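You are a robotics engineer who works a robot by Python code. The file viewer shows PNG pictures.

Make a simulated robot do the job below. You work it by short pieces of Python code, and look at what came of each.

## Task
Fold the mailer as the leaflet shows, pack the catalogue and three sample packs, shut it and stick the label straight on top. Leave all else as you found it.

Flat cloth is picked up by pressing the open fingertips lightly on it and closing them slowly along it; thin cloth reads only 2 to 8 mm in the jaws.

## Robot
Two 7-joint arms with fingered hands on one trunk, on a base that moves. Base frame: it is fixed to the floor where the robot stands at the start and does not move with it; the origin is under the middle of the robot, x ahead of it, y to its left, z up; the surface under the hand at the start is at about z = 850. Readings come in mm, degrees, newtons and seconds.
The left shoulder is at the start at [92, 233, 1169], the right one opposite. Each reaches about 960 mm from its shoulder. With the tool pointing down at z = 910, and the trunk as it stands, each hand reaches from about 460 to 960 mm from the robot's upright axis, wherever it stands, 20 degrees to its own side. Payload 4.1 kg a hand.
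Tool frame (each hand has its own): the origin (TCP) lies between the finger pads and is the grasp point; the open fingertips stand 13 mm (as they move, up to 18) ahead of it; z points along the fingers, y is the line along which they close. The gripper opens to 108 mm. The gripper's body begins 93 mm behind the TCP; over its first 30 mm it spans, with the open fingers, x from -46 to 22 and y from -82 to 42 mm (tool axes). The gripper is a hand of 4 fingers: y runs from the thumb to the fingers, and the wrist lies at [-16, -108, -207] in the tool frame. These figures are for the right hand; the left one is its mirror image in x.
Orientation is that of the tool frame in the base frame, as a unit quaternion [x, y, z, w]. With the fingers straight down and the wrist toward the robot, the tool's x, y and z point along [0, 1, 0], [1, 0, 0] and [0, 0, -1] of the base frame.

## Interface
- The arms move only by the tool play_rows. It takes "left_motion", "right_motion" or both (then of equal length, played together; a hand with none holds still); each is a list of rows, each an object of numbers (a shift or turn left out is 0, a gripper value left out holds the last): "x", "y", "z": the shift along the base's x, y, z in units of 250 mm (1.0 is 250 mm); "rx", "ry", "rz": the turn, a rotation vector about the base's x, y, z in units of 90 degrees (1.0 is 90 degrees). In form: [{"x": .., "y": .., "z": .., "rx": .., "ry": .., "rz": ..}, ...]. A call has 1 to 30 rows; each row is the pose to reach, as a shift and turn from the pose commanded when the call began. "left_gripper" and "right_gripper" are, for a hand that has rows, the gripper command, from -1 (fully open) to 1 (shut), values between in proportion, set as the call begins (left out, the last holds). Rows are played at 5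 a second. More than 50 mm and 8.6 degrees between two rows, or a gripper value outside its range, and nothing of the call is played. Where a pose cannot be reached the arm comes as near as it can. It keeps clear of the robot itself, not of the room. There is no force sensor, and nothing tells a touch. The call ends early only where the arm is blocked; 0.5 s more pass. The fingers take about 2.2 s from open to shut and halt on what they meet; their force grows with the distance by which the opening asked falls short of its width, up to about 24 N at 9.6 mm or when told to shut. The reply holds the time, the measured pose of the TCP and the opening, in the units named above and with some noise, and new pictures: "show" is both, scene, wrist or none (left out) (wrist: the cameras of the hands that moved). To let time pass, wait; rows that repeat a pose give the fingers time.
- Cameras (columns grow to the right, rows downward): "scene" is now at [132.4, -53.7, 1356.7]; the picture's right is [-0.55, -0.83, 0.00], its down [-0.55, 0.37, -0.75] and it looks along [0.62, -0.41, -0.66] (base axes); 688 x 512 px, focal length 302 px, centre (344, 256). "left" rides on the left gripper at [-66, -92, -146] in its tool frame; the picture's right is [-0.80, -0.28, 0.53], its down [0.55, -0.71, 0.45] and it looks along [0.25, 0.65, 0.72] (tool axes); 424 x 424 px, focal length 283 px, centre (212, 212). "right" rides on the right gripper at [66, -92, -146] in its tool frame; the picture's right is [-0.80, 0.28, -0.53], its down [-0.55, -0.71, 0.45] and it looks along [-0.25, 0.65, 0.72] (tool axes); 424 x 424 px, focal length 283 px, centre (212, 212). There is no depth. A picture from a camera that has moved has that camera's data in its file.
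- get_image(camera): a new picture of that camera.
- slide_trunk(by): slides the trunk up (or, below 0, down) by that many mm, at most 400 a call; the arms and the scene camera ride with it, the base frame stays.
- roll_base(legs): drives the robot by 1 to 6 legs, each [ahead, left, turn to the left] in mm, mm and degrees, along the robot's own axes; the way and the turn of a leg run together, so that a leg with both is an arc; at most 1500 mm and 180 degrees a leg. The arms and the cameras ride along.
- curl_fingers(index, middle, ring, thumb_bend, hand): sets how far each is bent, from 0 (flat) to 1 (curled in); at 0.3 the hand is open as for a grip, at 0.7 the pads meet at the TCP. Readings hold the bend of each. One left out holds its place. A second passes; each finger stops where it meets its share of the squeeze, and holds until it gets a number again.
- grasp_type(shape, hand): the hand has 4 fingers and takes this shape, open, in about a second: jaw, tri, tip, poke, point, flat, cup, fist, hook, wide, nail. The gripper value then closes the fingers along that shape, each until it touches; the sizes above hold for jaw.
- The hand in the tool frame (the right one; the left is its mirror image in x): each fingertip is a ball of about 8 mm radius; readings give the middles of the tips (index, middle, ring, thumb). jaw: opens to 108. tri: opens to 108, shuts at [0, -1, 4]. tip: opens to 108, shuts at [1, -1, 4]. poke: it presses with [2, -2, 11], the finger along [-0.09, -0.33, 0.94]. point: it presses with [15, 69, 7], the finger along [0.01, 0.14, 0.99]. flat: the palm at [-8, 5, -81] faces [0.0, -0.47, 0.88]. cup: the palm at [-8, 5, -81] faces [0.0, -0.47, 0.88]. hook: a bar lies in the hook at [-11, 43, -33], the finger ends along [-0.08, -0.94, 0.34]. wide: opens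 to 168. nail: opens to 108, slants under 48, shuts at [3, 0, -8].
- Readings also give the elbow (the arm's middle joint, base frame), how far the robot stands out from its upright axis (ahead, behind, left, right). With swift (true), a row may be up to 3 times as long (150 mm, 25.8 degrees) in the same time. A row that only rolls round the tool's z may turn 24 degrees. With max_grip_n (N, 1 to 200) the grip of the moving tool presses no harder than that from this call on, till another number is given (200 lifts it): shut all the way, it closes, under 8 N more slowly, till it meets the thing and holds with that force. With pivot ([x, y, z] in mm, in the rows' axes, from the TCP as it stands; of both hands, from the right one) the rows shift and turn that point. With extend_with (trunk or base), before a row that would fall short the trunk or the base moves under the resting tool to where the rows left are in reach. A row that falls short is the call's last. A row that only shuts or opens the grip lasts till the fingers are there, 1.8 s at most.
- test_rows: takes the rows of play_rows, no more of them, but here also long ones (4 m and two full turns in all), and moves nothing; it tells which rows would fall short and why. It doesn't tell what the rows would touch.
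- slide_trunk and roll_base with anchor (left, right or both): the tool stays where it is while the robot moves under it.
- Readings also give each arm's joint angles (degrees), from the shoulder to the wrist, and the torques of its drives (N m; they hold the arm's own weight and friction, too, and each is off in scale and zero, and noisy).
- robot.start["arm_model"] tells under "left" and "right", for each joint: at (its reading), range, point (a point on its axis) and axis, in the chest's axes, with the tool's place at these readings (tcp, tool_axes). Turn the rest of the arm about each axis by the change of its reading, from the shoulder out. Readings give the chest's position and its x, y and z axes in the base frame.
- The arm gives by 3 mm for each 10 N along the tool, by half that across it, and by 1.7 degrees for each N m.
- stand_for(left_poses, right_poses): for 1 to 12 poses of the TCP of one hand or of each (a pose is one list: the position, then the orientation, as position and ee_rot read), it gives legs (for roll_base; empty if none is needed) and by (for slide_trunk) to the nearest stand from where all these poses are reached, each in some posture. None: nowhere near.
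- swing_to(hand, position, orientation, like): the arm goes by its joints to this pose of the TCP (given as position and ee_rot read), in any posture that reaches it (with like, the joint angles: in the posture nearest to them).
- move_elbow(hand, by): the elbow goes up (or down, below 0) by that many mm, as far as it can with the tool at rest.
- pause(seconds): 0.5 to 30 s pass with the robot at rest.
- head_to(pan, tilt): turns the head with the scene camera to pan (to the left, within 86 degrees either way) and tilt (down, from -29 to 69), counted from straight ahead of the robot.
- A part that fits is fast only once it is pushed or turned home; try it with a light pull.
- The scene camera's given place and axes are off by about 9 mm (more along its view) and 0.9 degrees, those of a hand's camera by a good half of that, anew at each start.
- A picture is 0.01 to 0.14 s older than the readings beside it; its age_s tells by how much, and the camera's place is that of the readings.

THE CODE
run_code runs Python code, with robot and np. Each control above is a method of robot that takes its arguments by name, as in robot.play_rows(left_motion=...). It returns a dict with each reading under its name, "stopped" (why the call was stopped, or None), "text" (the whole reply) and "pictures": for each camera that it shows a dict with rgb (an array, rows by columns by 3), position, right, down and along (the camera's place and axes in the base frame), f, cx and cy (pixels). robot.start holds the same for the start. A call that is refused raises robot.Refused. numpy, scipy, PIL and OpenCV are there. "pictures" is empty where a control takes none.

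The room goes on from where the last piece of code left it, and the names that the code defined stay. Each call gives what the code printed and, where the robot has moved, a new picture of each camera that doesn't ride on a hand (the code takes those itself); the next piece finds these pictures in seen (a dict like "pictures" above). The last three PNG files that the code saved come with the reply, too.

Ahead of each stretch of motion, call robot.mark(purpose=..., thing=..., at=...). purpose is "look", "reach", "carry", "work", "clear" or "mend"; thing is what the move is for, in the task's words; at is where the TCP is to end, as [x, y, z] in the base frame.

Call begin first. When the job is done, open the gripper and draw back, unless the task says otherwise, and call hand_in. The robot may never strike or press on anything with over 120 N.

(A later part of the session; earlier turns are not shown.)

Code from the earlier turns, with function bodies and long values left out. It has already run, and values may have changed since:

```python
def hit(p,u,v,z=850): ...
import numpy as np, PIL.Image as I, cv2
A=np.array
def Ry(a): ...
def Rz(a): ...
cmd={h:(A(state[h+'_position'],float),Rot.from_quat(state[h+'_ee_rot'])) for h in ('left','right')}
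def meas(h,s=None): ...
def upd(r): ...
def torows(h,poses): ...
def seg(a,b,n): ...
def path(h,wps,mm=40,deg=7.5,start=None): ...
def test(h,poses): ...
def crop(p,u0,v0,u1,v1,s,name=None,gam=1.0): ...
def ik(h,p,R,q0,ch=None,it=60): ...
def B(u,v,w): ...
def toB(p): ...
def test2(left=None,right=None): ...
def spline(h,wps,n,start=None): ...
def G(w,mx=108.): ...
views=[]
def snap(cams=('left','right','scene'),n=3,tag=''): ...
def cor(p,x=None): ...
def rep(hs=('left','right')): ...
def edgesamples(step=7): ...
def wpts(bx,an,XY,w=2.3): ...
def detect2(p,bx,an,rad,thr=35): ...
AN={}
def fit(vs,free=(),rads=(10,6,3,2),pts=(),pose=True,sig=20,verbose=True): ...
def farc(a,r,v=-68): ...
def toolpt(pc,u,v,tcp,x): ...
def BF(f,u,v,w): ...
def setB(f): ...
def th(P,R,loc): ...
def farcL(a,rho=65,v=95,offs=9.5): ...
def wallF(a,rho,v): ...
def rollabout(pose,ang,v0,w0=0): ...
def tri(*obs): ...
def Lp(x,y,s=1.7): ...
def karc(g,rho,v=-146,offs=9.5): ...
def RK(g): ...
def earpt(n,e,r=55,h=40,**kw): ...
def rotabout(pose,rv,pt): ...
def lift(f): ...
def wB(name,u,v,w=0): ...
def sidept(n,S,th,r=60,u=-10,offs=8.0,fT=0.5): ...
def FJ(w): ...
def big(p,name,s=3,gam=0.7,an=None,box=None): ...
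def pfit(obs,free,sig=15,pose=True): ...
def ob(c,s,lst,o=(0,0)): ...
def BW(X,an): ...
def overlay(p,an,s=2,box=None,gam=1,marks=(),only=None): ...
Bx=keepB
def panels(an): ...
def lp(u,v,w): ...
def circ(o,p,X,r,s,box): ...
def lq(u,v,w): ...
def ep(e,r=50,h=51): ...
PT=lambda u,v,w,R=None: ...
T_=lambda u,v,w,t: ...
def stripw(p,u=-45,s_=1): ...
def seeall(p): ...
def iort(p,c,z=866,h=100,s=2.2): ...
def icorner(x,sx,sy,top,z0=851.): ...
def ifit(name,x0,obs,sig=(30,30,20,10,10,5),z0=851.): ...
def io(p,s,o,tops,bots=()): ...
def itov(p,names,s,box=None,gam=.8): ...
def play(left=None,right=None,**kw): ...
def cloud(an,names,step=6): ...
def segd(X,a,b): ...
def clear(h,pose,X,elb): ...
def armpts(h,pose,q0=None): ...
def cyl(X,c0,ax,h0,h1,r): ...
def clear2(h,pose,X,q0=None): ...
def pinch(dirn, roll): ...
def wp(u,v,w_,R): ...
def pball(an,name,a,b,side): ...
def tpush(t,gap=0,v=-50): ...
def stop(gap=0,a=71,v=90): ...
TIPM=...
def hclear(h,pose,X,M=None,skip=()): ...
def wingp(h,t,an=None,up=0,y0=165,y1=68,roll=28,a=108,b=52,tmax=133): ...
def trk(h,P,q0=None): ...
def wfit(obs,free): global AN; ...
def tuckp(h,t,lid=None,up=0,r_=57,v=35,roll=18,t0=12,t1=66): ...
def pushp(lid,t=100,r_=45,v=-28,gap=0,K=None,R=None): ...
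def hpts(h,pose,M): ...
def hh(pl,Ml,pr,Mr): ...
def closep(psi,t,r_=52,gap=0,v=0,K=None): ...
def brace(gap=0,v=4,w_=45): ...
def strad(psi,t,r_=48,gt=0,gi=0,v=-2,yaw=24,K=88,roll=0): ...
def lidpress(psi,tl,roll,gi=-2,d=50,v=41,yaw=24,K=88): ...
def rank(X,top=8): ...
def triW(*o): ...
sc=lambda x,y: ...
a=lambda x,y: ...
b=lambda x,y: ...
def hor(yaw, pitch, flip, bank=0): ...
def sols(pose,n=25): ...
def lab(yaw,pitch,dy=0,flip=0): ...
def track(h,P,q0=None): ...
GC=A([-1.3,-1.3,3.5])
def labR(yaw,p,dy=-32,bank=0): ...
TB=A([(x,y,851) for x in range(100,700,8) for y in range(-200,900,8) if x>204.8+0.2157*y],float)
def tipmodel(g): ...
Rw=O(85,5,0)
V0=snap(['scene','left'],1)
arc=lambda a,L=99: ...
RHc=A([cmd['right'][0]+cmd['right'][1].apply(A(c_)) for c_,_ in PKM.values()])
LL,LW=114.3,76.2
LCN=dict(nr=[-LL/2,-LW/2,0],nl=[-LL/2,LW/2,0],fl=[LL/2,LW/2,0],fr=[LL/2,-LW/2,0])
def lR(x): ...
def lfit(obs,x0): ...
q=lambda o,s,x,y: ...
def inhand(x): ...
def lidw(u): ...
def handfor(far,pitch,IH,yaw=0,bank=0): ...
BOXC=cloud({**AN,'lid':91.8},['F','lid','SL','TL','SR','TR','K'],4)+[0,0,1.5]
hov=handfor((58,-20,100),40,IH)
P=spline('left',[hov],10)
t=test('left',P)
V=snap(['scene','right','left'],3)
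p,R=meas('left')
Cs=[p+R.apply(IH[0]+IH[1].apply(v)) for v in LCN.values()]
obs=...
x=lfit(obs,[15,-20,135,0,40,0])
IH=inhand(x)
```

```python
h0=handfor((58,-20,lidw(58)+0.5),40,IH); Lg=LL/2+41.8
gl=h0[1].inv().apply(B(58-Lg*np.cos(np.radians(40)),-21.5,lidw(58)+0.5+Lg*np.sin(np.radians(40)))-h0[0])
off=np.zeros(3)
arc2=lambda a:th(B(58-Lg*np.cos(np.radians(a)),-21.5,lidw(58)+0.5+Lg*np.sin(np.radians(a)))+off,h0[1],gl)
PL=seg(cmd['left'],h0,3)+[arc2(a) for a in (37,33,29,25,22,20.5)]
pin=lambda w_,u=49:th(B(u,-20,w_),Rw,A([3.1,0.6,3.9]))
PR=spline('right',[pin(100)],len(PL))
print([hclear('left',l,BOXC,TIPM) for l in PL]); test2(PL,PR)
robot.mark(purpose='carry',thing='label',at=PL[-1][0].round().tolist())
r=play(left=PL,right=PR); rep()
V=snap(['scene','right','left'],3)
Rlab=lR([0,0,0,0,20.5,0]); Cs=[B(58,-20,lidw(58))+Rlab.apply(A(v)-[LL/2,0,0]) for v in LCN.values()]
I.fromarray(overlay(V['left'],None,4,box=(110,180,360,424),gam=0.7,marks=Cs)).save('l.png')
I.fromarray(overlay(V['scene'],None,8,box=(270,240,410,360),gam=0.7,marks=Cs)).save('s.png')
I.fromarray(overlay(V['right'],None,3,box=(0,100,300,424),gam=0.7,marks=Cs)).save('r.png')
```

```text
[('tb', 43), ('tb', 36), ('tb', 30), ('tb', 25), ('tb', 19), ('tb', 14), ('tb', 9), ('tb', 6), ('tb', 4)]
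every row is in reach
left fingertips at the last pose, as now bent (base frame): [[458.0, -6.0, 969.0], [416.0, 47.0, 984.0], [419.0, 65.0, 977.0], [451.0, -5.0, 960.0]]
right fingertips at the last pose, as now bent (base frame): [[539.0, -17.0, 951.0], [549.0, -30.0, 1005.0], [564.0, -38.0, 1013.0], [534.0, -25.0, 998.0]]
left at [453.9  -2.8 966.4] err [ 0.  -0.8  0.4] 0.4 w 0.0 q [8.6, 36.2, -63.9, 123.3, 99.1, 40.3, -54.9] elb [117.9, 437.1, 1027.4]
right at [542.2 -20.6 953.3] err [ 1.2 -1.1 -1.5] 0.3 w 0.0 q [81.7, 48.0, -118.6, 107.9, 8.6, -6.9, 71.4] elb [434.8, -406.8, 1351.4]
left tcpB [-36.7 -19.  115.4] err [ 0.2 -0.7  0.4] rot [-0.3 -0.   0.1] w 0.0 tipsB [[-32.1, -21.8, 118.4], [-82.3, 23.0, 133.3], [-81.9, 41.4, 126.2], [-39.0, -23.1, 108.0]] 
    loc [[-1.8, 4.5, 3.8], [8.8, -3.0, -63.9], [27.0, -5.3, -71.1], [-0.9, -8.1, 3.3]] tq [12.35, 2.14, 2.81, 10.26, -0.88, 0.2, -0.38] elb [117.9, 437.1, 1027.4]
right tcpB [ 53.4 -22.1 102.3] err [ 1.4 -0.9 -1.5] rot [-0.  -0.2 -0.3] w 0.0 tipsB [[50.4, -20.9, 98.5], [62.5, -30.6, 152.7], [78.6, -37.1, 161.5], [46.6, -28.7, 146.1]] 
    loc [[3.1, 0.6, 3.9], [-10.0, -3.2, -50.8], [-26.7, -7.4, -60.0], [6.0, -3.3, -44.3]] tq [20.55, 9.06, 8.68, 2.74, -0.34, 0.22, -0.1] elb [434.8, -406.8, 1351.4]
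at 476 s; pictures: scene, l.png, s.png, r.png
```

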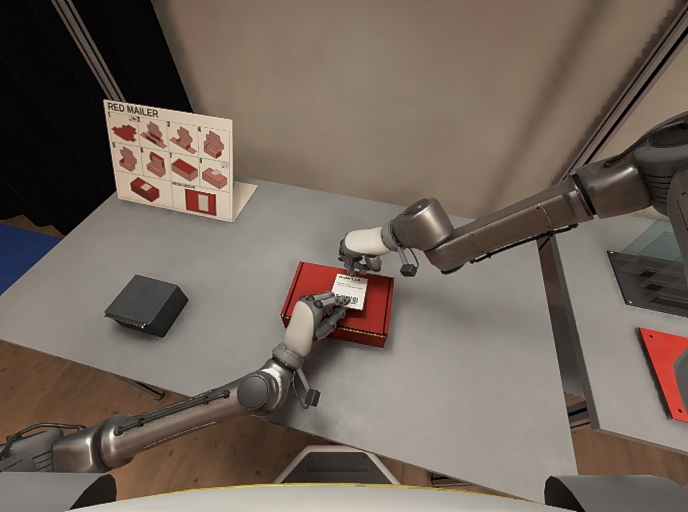

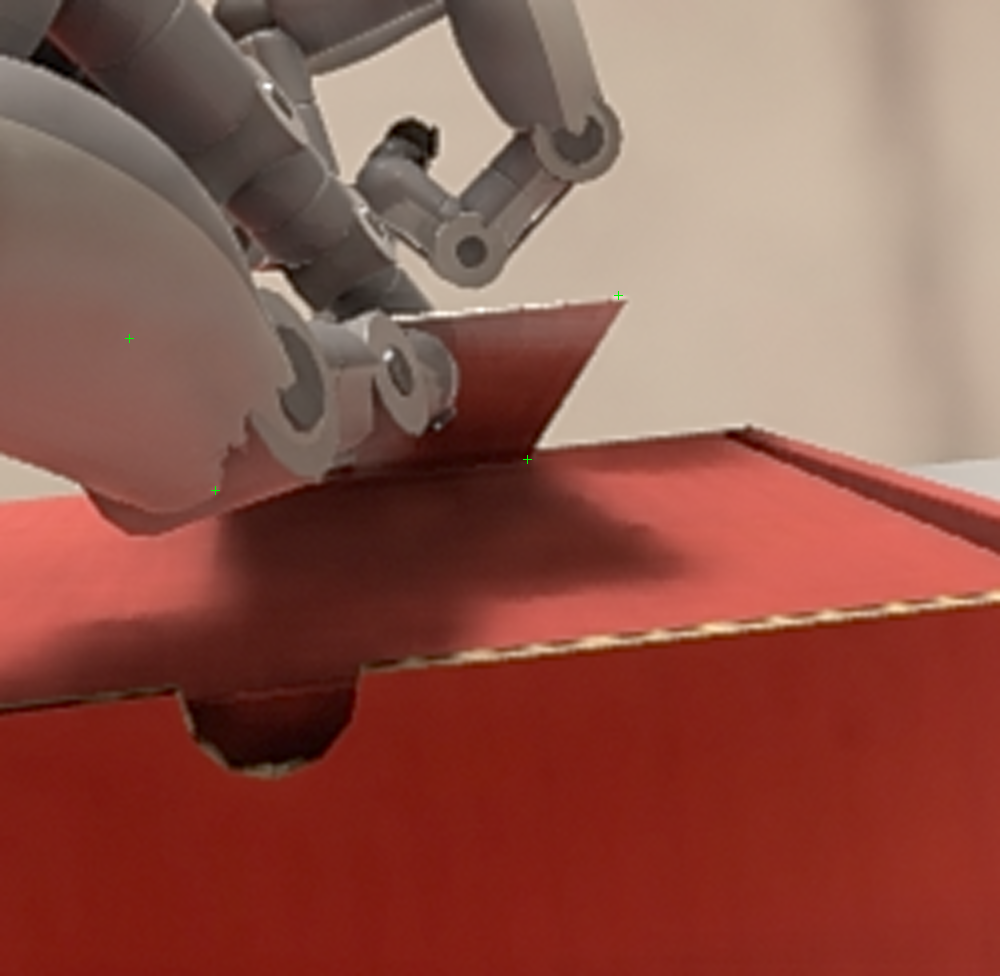

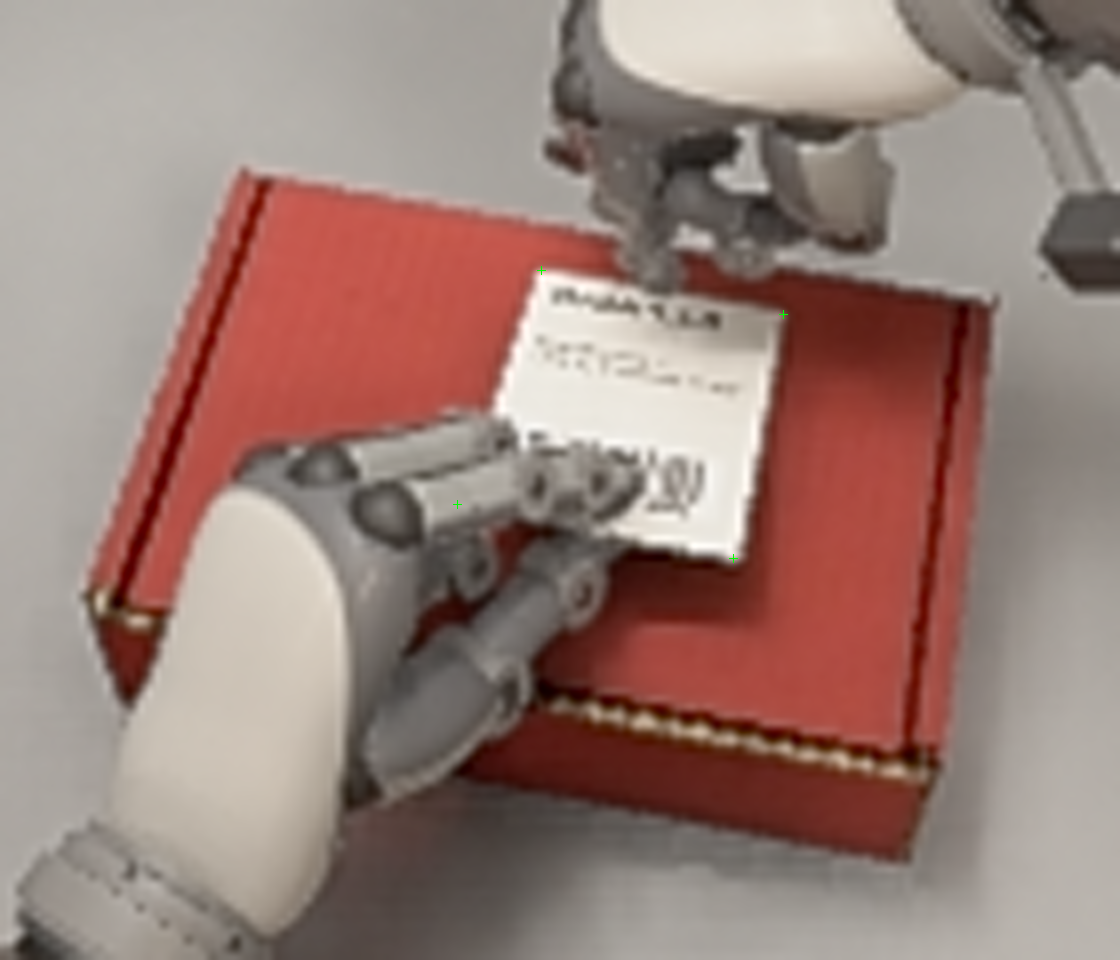

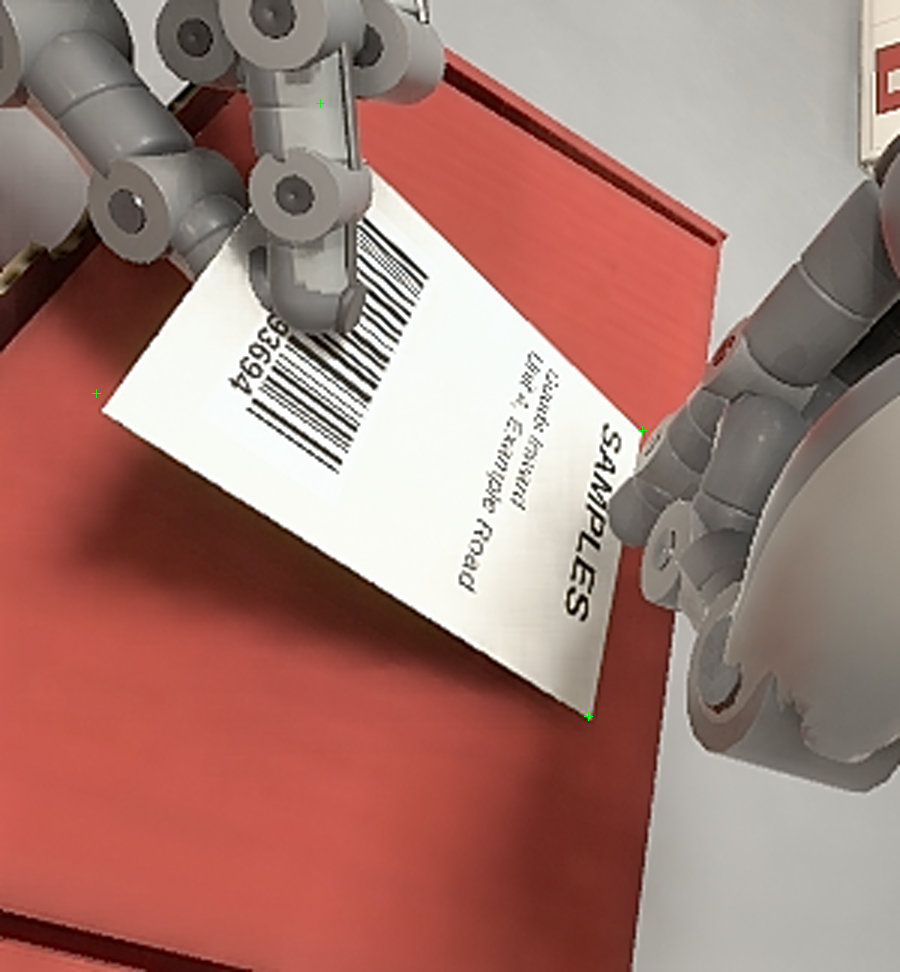

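```python
robot.mark(purpose='work',thing='label',at=pin(89.5,48)[0].round().tolist())
r=play(right=[pin(95,48.5),pin(91,48),pin(89.5,48)]); rep(['right'])
V=snap(['right'],1)
I.fromarray(overlay(V['right'],None,3,box=(0,100,300,424),gam=0.7,marks=Cs)).save('r.png')
```

```text
right at [541.1 -19.4 945.1] err [ 1.1 -0.1  0.8] 0.5 w 0.0 q [80.3, 47.5, -117.9, 107.1, 8.3, -7.1, 71.0] elb [434.9, -406.2, 1344.2]
right tcpB [ 52.1 -21.1  94.1] err [1.1 0.1 0.8] rot [ 0.2 -0.3 -0.4] w 0.0 tipsB [[49.1, -20.1, 91.2], [61.1, -29.8, 144.4], [77.2, -36.4, 153.3], [45.2, -27.8, 137.9]] 
    loc [[3.1, 0.5, 2.9], [-10.0, -3.2, -50.8], [-26.7, -7.4, -60.0], [6.0, -3.3, -44.3]] tq [18.84, 7.91, 7.07, 2.12, -0.24, 0.02, -0.08] elb [434.9, -406.2, 1344.2]
at 477 s; pictures: scene, r.png
```

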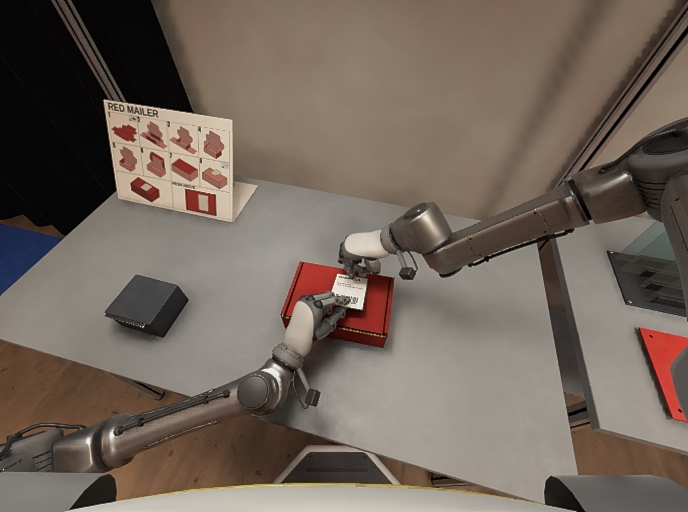

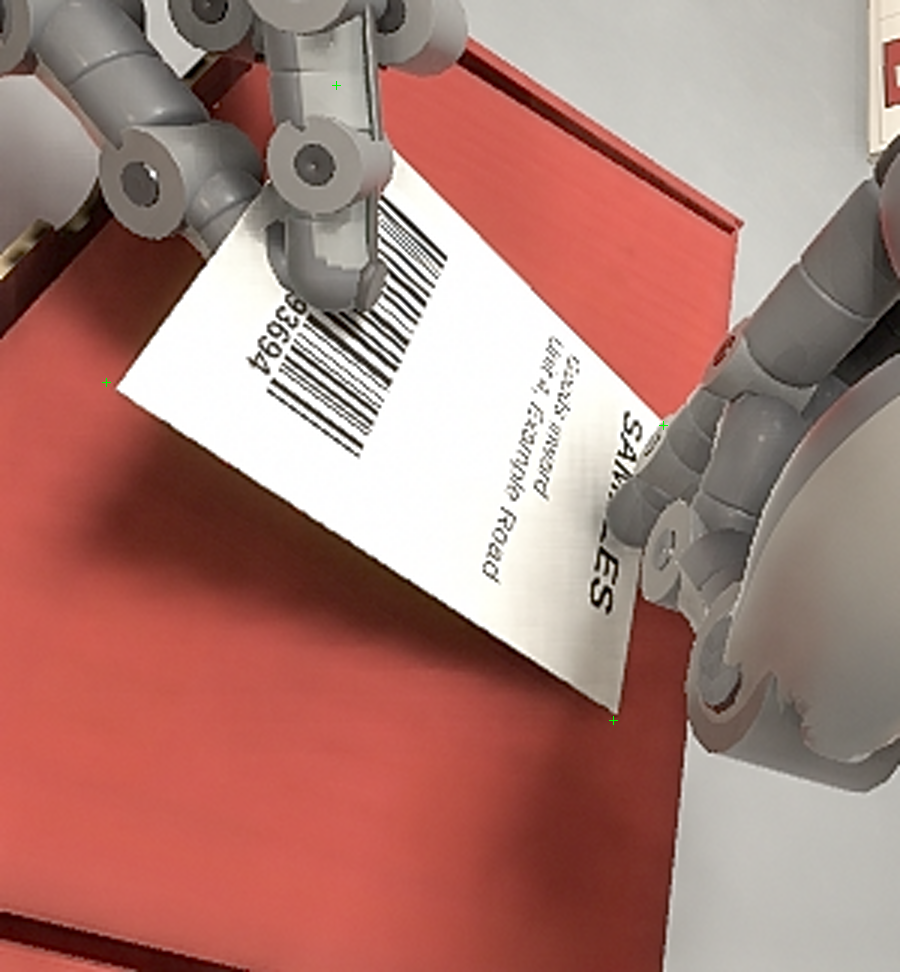

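```python
pl0,Rl0=cmd['left']; ub=Rz(Bx['yaw'])
PL=[(pl0+ub.apply(d),Rl0) for d in ([0,0,0],[-1,0,0],[-4,0,0],[-9,0,0],[-16,0,0],[-25,0,0],[-37,1,2],[-52,6,8],[-66,18,18],[-78,36,30],[-85,52,38],[-88,60,42])]
PR=[pin(w_,48) for w_ in (89,88.3,88,87.5,86.8,86,85.3,85,85,85,85,85)]
print([hclear('left',l,BOXC,tipmodel(12)) for l in PL]); t=robot.test_rows(left_motion=torows('left',PL),right_motion=torows('right',PR))['text']; print(t.split('\n')[0])
assert t.startswith('every')
robot.mark(purpose='clear',thing='label',at=PL[-1][0].round().tolist())
r=play(left=PL,right=PR,lg=G(12)); rep()
V=snap(['scene','right','left'],3)
Cs=[B(58-LL/2+v[0],-20+v[1],lidw(58-LL/2+v[0])) for v in LCN.values()]
I.fromarray(overlay(V['left'],None,3,box=(110,180,424,424),gam=0.7,marks=Cs)).save('l.png')
I.fromarray(overlay(V['scene'],None,8,box=(270,240,410,360),gam=0.7,marks=Cs)).save('s.png')
I.fromarray(overlay(V['right'],None,3,box=(0,100,300,424),gam=0.7,marks=Cs)).save('r.png')
```

```text
[('tb', 4), ('tb', 5), ('tb', 7), ('tip_', 7), ('tip_', 6), ('tip_', 7), ('tip_', 16), ('tip_', 32), ('tip_', 49), ('tip_', 65), ('tip_', 76), ('tip_', 81)]
every row is in reach
left at [ 377.9   71.4 1007.8] err [ 1.  -0.2 -0.2] 0.4 w 12.6 q [-0.2, 51.0, -64.5, 138.7, 93.8, 43.0, -52.3] elb [53.0, 518.9, 1084.2]
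right at [541.9 -20.8 940.7] err [ 1.9 -1.5  0.9] 0.3 w 0.0 q [79.6, 47.3, -117.7, 106.5, 8.1, -6.9, 70.7] elb [435.4, -404.1, 1338.6]
left tcpB [-123.8   41.7  156.8] err [ 1.   0.  -0.2] rot [-0.3  0.1 -0. ] w 12.6 tipsB [[-114.3, 41.6, 166.2], [-159.2, 77.9, 168.3], [-162.1, 96.5, 161.2], [-130.3, 37.5, 143.3]] 
    loc [[-0.6, 12.9, 3.5], [10.7, -3.8, -50.7], [27.8, -7.8, -60.4], [0.0, -15.4, 2.7]] tq [7.18, 5.45, 2.06, 9.99, -1.15, 0.32, -0.28] elb [53.0, 518.9, 1084.2]
right tcpB [ 53.1 -22.4  89.7] err [ 2.1 -1.2  0.9] rot [ 0.1 -0.2 -0.3] w 0.0 tipsB [[51.2, -22.1, 86.0], [62.2, -30.9, 140.0], [78.4, -37.5, 148.9], [46.3, -29.0, 133.5]] 
    loc [[1.9, -0.2, 3.7], [-10.0, -3.2, -50.8], [-26.7, -7.4, -60.0], [6.0, -3.3, -44.3]] tq [19.8, 8.09, 6.78, 2.67, -0.16, 0.07, -0.05] elb [435.4, -404.1, 1338.6]
at 481 s; pictures: scene, l.png, s.png, r.png
```

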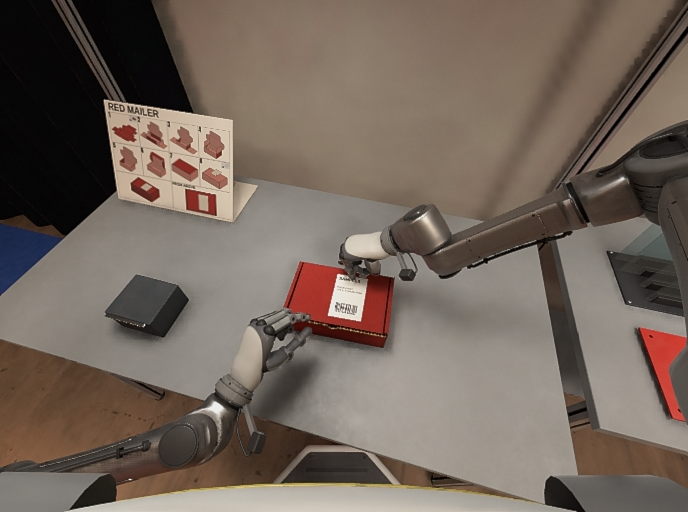

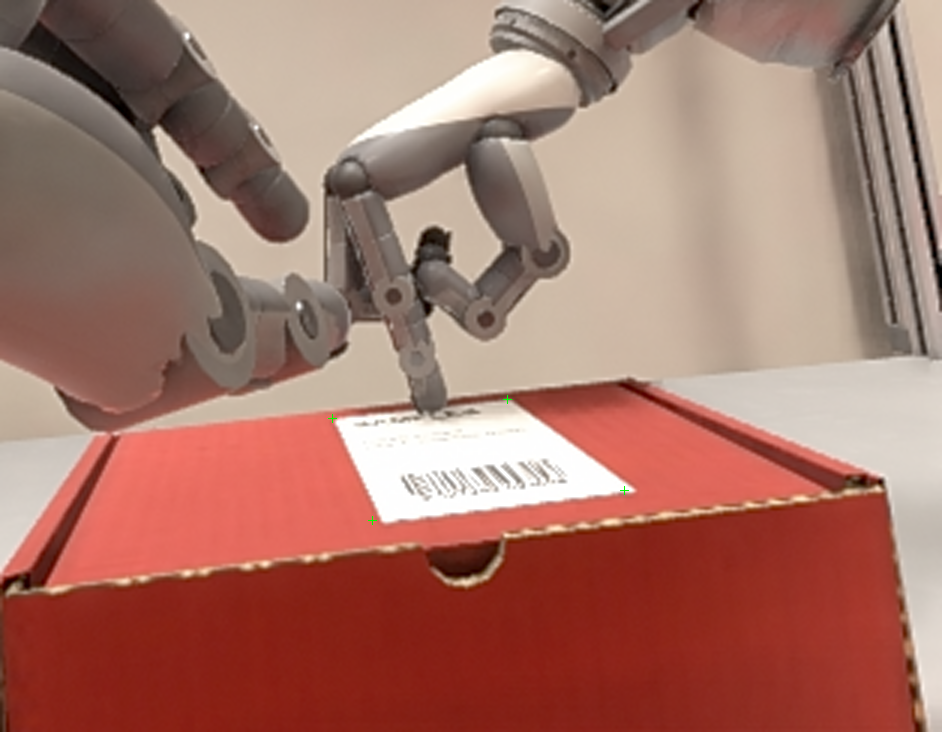

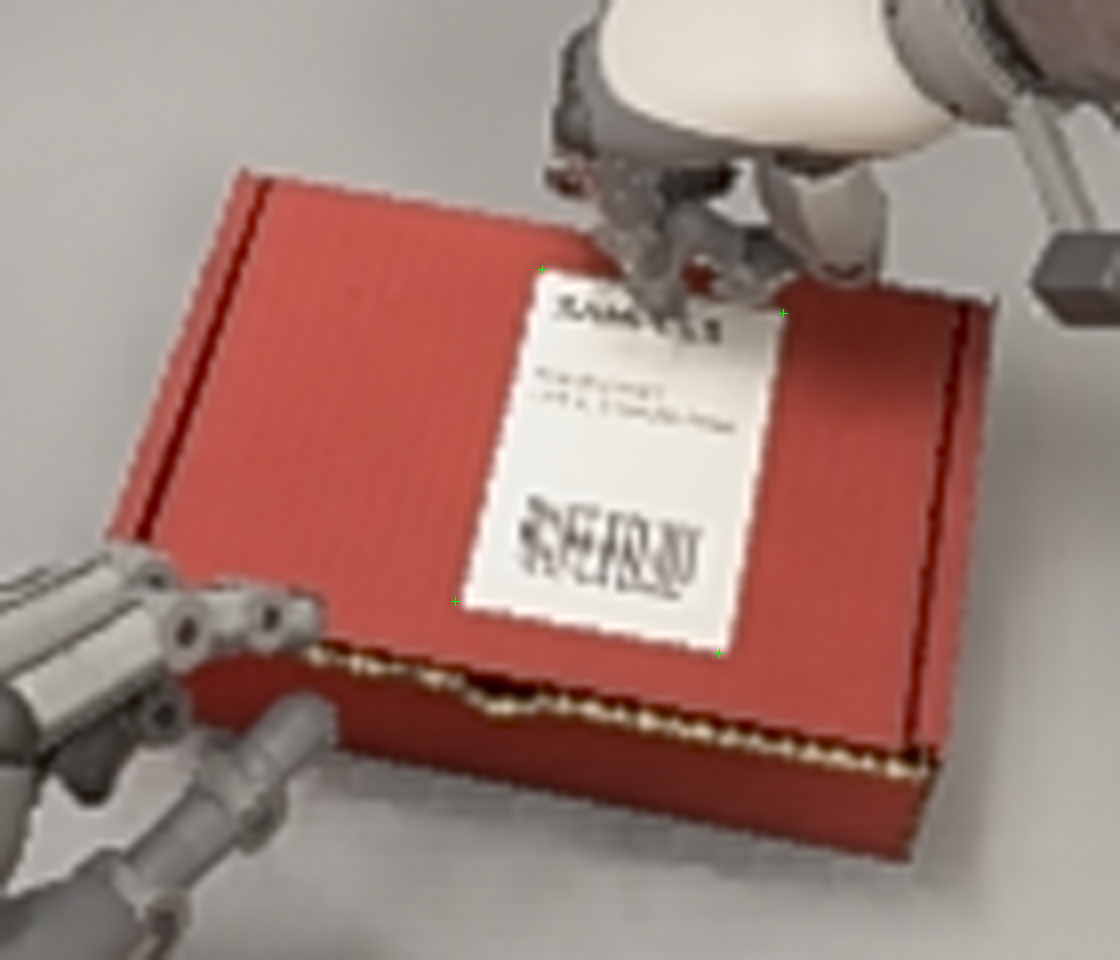

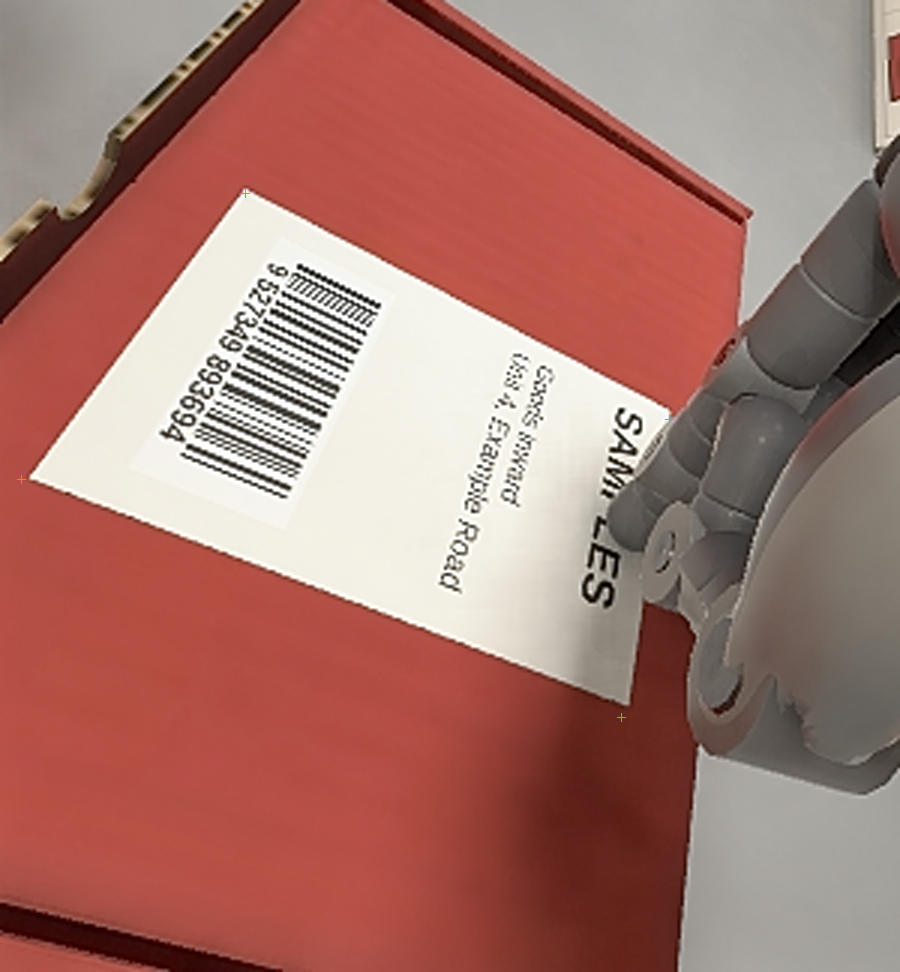

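```python
TP=A([3.1,0.3,3.8]); tip=lambda u,v,h:th(B(u,v,lidw(u)+8.3+h),Rw,TP)
spots=[(1,-20),(38,4),(38,-44),(-37,-44),(-37,4)]
def dab(a,b):
    a=A(a,float); b=A(b,float)
    return [tip(*(a+0.05*(b-a)),7),tip(*((a+b)/2),13),tip(*b,7),tip(*b,-1),tip(*b,-4),tip(*b,-4)]
robot.mark(purpose='work',thing='label',at=tip(*spots[0],-4)[0].round().tolist())
P=dab((48,-20),spots[0]); r=play(right=P); rep(['right'])
P=[]
for a_,b_ in zip(spots[:-1],spots[1:]): P+=dab(a_,b_)
t=test('right',P); print(t.split('\n')[0]); assert t.startswith('every')
robot.mark(purpose='work',thing='label',at=P[-1][0].round().tolist())
r=play(right=P); rep(['right'])
V=snap(['scene','right','left'],2)
I.fromarray(overlay(V['left'],None,3,box=(110,180,424,424),gam=0.7,marks=Cs)).save('l.png')
I.fromarray(overlay(V['right'],None,2,gam=0.7,marks=Cs)).save('r.png')
```

```text
right at [494.8 -10.5 939.8] err [1.1 0.8 3.5] 0.5 w 0.0 q [77.7, 48.0, -117.3, 113.7, 2.8, -14.3, 74.2] elb [432.7, -414.3, 1328.7]
right tcpB [  4.9 -19.9  88.8] err [0.9 1.  3.5] rot [ 0.2 -0.3 -0.4] w 0.0 tipsB [[3.1, -19.6, 85.1], [13.9, -28.6, 139.1], [30.1, -35.2, 148.0], [-1.9, -26.6, 132.6]] 
    loc [[1.9, -0.2, 3.7], [-10.0, -3.2, -50.8], [-26.7, -7.4, -60.0], [6.0, -3.3, -44.3]] tq [16.09, 7.35, 5.88, 4.1, -0.24, 0.28, -0.08] elb [432.7, -414.3, 1328.7]
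every row is in reach
right at [461.1  18.9 936.6] err [0.9 0.3 1.5] 0.4 w 0.0 q [75.6, 44.5, -115.9, 117.2, 2.9, -21.6, 74.2] elb [439.2, -396.9, 1309.3]
right tcpB [-33.1   3.6  85.6] err [0.9 0.5 1.5] rot [ 0.2 -0.2 -0.3] w 0.0 tipsB [[-36.4, 2.5, 83.3], [-24.0, -5.1, 135.9], [-7.9, -11.7, 144.7], [-39.5, -4.1, 128.8]] 
    loc [[3.2, -1.6, 2.2], [-10.0, -3.2, -50.8], [-26.7, -7.4, -60.0], [5.5, -4.3, -43.8]] tq [16.06, 8.65, 5.57, 3.38, -0.28, -0.25, -0.16] elb [439.2, -396.9, 1309.3]
at 487 s; pictures: scene, l.png, r.png
```

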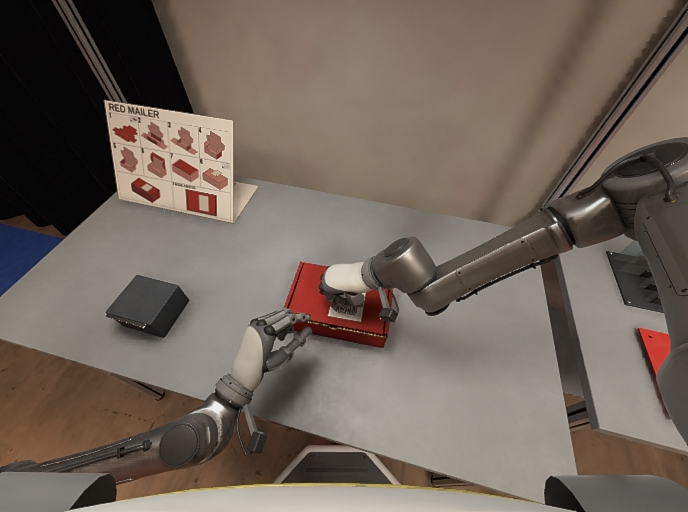

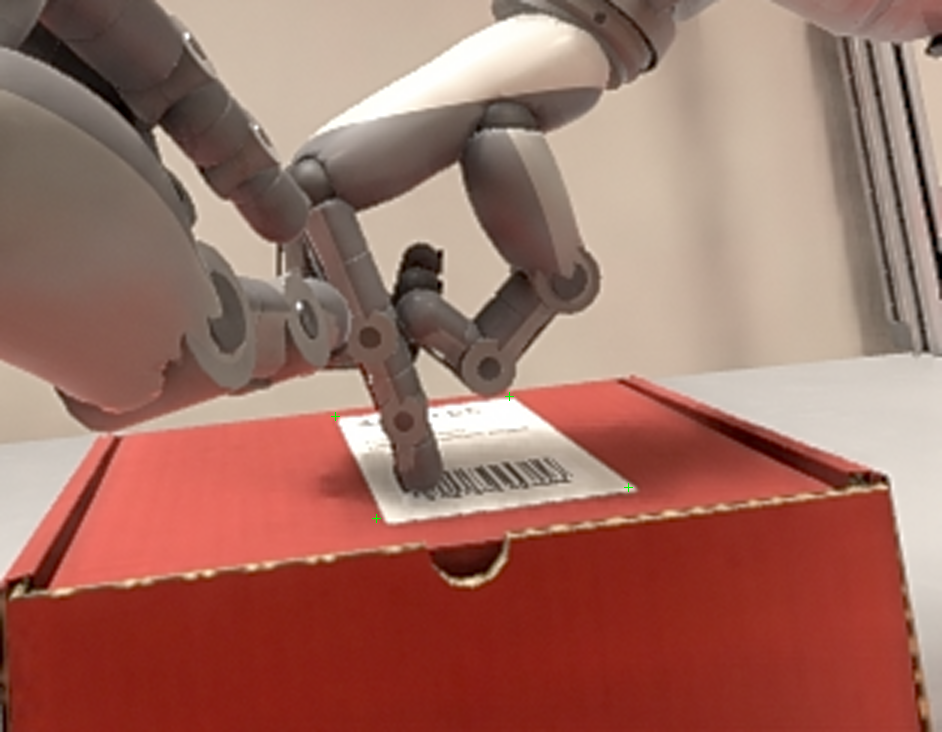

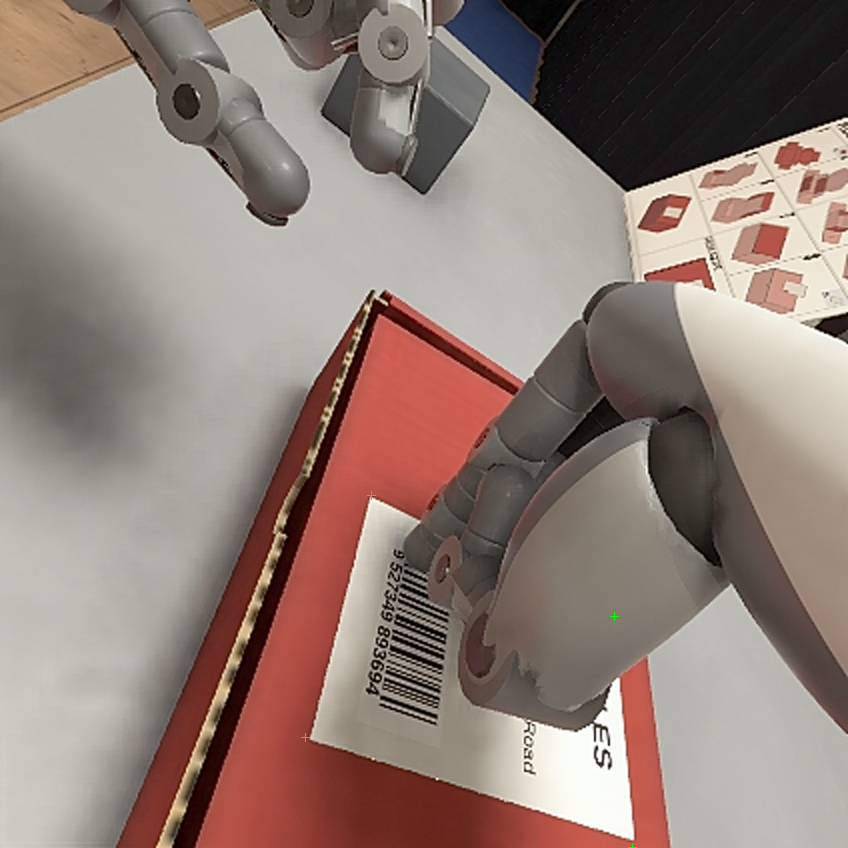

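```python
PR=spline('right',[tip(-37,3,22),tip(-42,-40,90),tip(-50,-150,150)],10)
pl1,Rl1=cmd['left']
PL=spline('left',[(pl1+ub.apply([0,130,50]),Rl1)],10)
t=robot.test_rows(left_motion=torows('left',PL),right_motion=torows('right',PR))['text']; print(t.split('\n')[0]); assert t.startswith('every')
robot.mark(purpose='clear',thing='mailer',at=PR[-1][0].round().tolist())
r=play(left=PL,right=PR,lg=-1)
r=robot.grasp_type(shape='jaw',hand='right'); upd(r); rep()
V=snap(['scene','right','left'],3)
I.fromarray(crop(V['left'],0,0,424,424,2,gam=0.8)).save('l.png')
I.fromarray(crop(V['scene'],270,240,410,360,8,gam=0.8)).save('s.png')
I.fromarray(crop(V['right'],0,0,424,424,2,gam=0.8)).save('r.png')
```

```text
every row is in reach
left at [ 398.1  199.4 1057.1] err [-0.1 -0.4 -0.9] 0.0 w 103.9 q [-2.5, 73.1, -55.9, 142.9, 89.2, 45.5, -30.0] elb [44.6, 593.8, 1209.4]
right at [ 420.9 -132.1 1089.1] err [-1.2 -0.9  0.4] 0.4 w 0.0 q [101.2, 76.1, -135.2, 140.3, 8.3, -8.8, 66.0] elb [317.9, -520.9, 1483.4]
left tcpB [-125.8  172.1  206.6] err [-0.9  0.3 -0.4] rot [ 0.  0. -0.] w 103.9 tipsB [[-89.7, 180.7, 253.7], [-161.2, 208.2, 218.3], [-164.1, 226.8, 211.3], [-155.1, 165.9, 153.4]] 
    loc [[0.3, 59.8, 3.8], [10.7, -3.8, -50.7], [27.8, -7.8, -60.4], [6.9, -60.6, 2.1]] tq [7.02, 10.66, 3.73, 9.2, -1.33, 0.69, -0.3] elb [45.1, 595.9, 1208.5]
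right tcpB [ -47.7 -151.5  237.7] err [-0.7 -0.6  0. ] rot [-0.  -0.3 -0.3] w 103.6 tipsB [[-49.1, -94.1, 238.4], [-33.3, -93.5, 238.0], [-14.8, -98.8, 242.1], [-46.5, -209.7, 229.9]] 
    loc [[6.7, 56.9, 4.2], [-9.0, 58.9, 4.9], [-27.9, 55.7, 0.6], [-6.5, -58.3, 2.8]] tq [14.44, 4.34, 6.86, 3.6, -0.56, 0.31, -0.09] elb [322.3, -521.1, 1483.3]
at 491 s; pictures: scene, l.png, s.png, r.png
```

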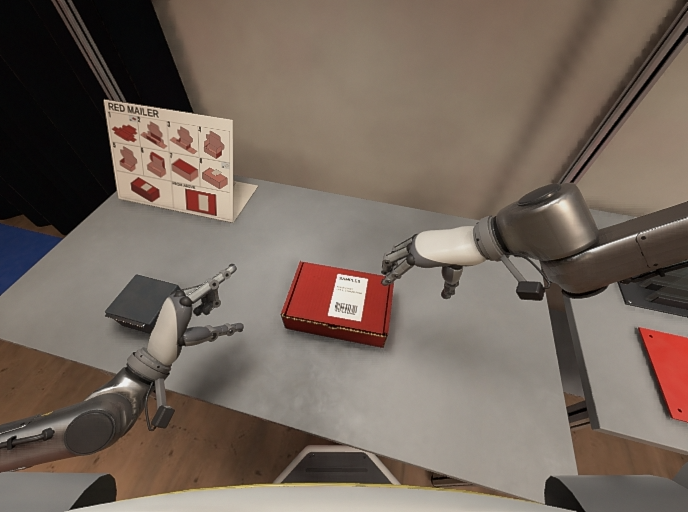

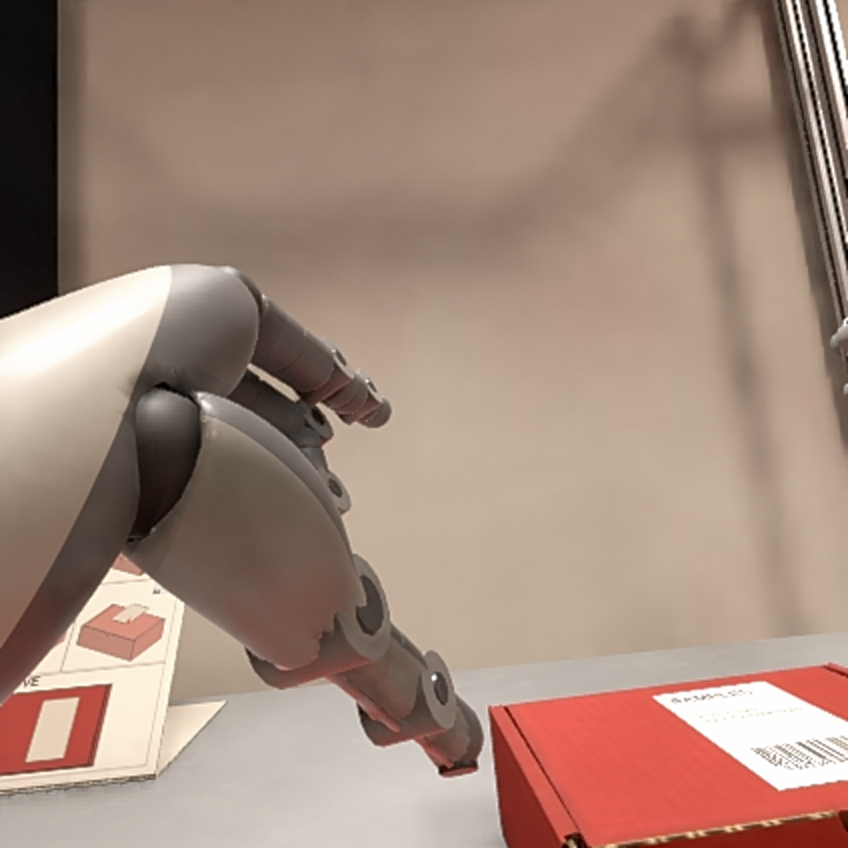

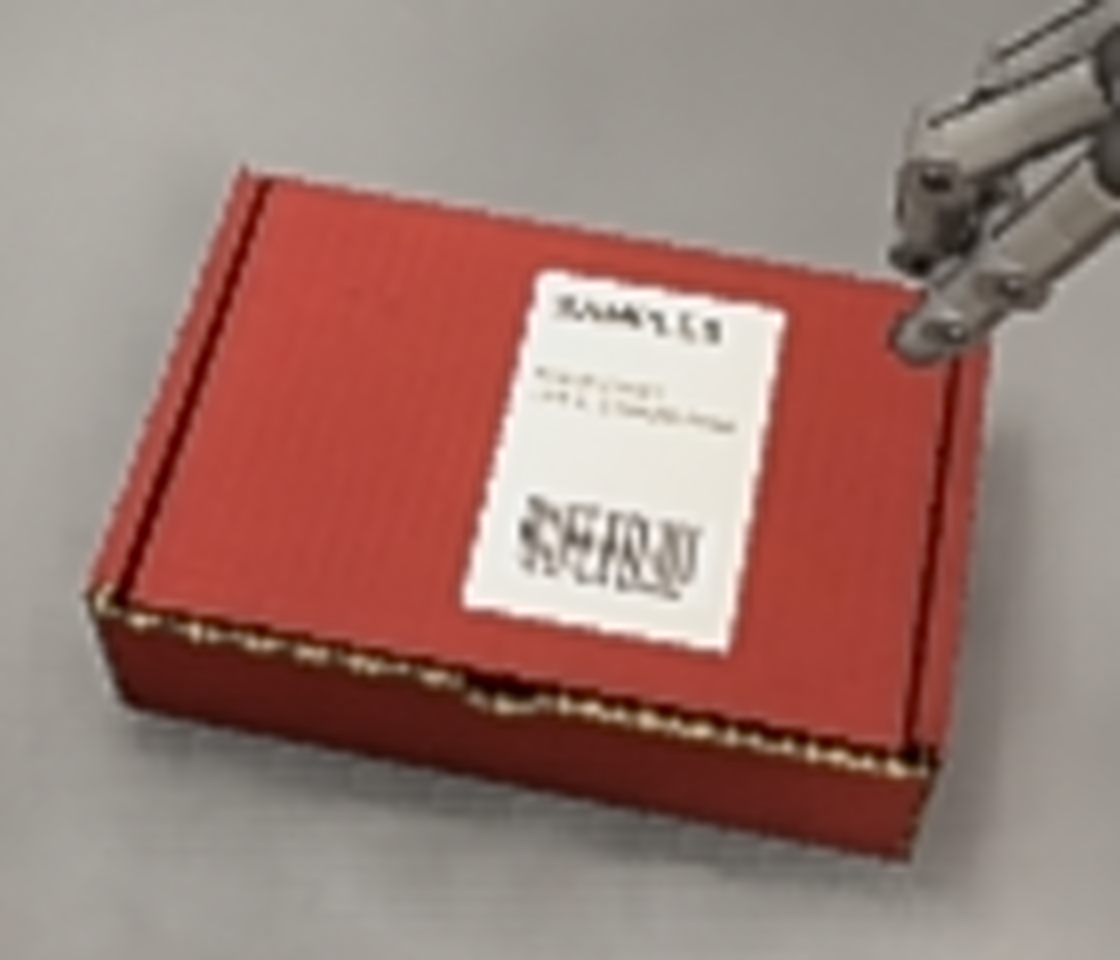

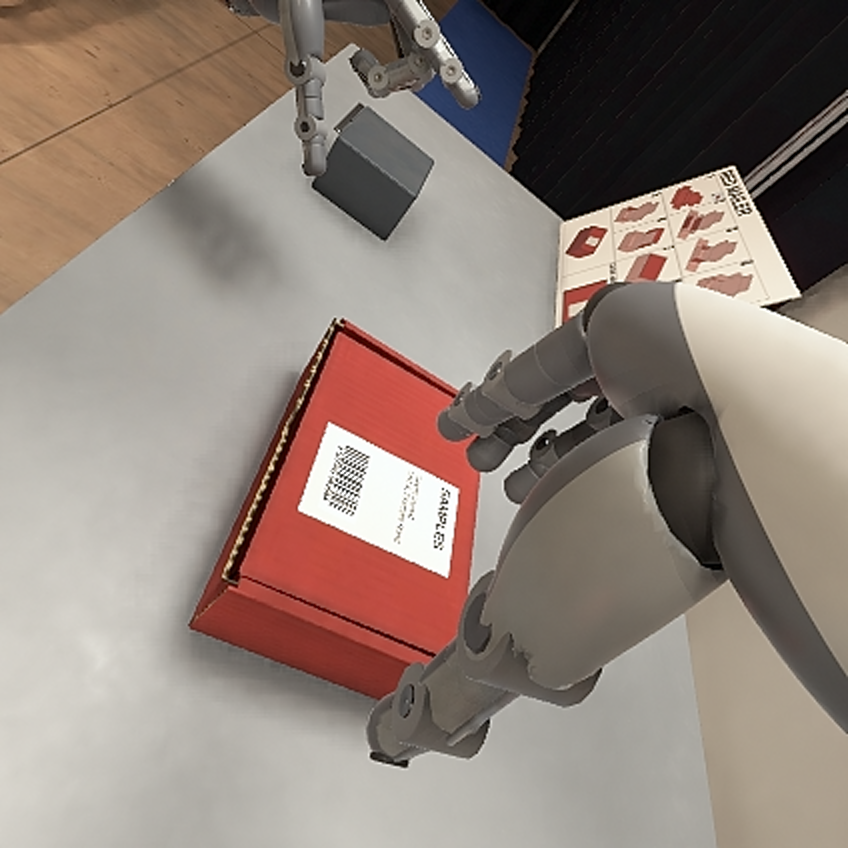

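```python
def onlid(c,px):
    w_=77
    for _ in range(4): b=toB(hit(cor(c),*px,851+w_)); w_=lidw(b[0])
    return b[:2]
for nm,c,o,s,pts,edge in (('right',V['right'],(0,0),2,dict(nl=(328,421),nr=(297,510),fr=(448,577),fl=(460,487)),[(241,575),(430,655)]),('scene',V['scene'],(270,240),8,dict(nl=(461,604),nr=(727,653),fr=(787,311),fl=(541,268)),[(900,745),(960,303)])):
    Pq={k:onlid(c,q(o,s,*v)) for k,v in pts.items()}; d=(Pq['fl']+Pq['fr']-Pq['nl']-Pq['nr']); e=onlid(c,q(o,s,*edge[1]))-onlid(c,q(o,s,*edge[0]))
    print(nm,'centre',np.mean(list(Pq.values()),0).round(1),'label angle',np.degrees(np.arctan2(d[1],d[0])).round(1),'lid edge angle',np.degrees(np.arctan2(e[1],e[0])).round(1))
sv=[p for p in views if p['cam']=='scene']
I.fromarray(np.vstack([np.asarray(robot.start['pictures']['scene']['rgb'],'uint8'),np.asarray(np.clip(sv[0]['rgb'],0,255),'uint8')])).save('start.png')
print('dispenser corner now',hit(cor(V['scene']),60+773/6,260+238/6,851).round(), 'pixel diff of the dispenser vs before peel', np.abs(A(V['scene']['rgb'],float)[285:320,172:190]-A(V0['scene']['rgb'],float)[285:320,172:190]).mean().round(1))
```

```text
right centre [  1.  -20.5] label angle 1.6 lid edge angle -0.3
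scene centre [  1.  -20.9] label angle 0.8 lid edge angle 0.1
dispenser corner now [505. 405. 851.] pixel diff of the dispenser vs before peel 46.7
at 491 s; pictures: start.png
```

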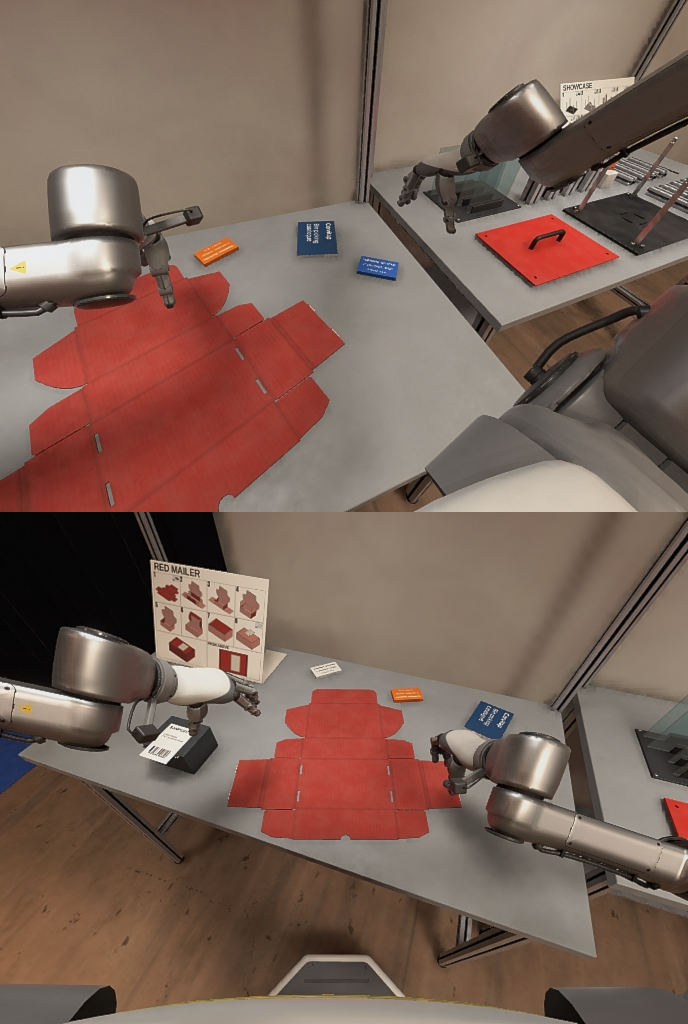

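Request:
hand_in()

```text
Handed in.
```

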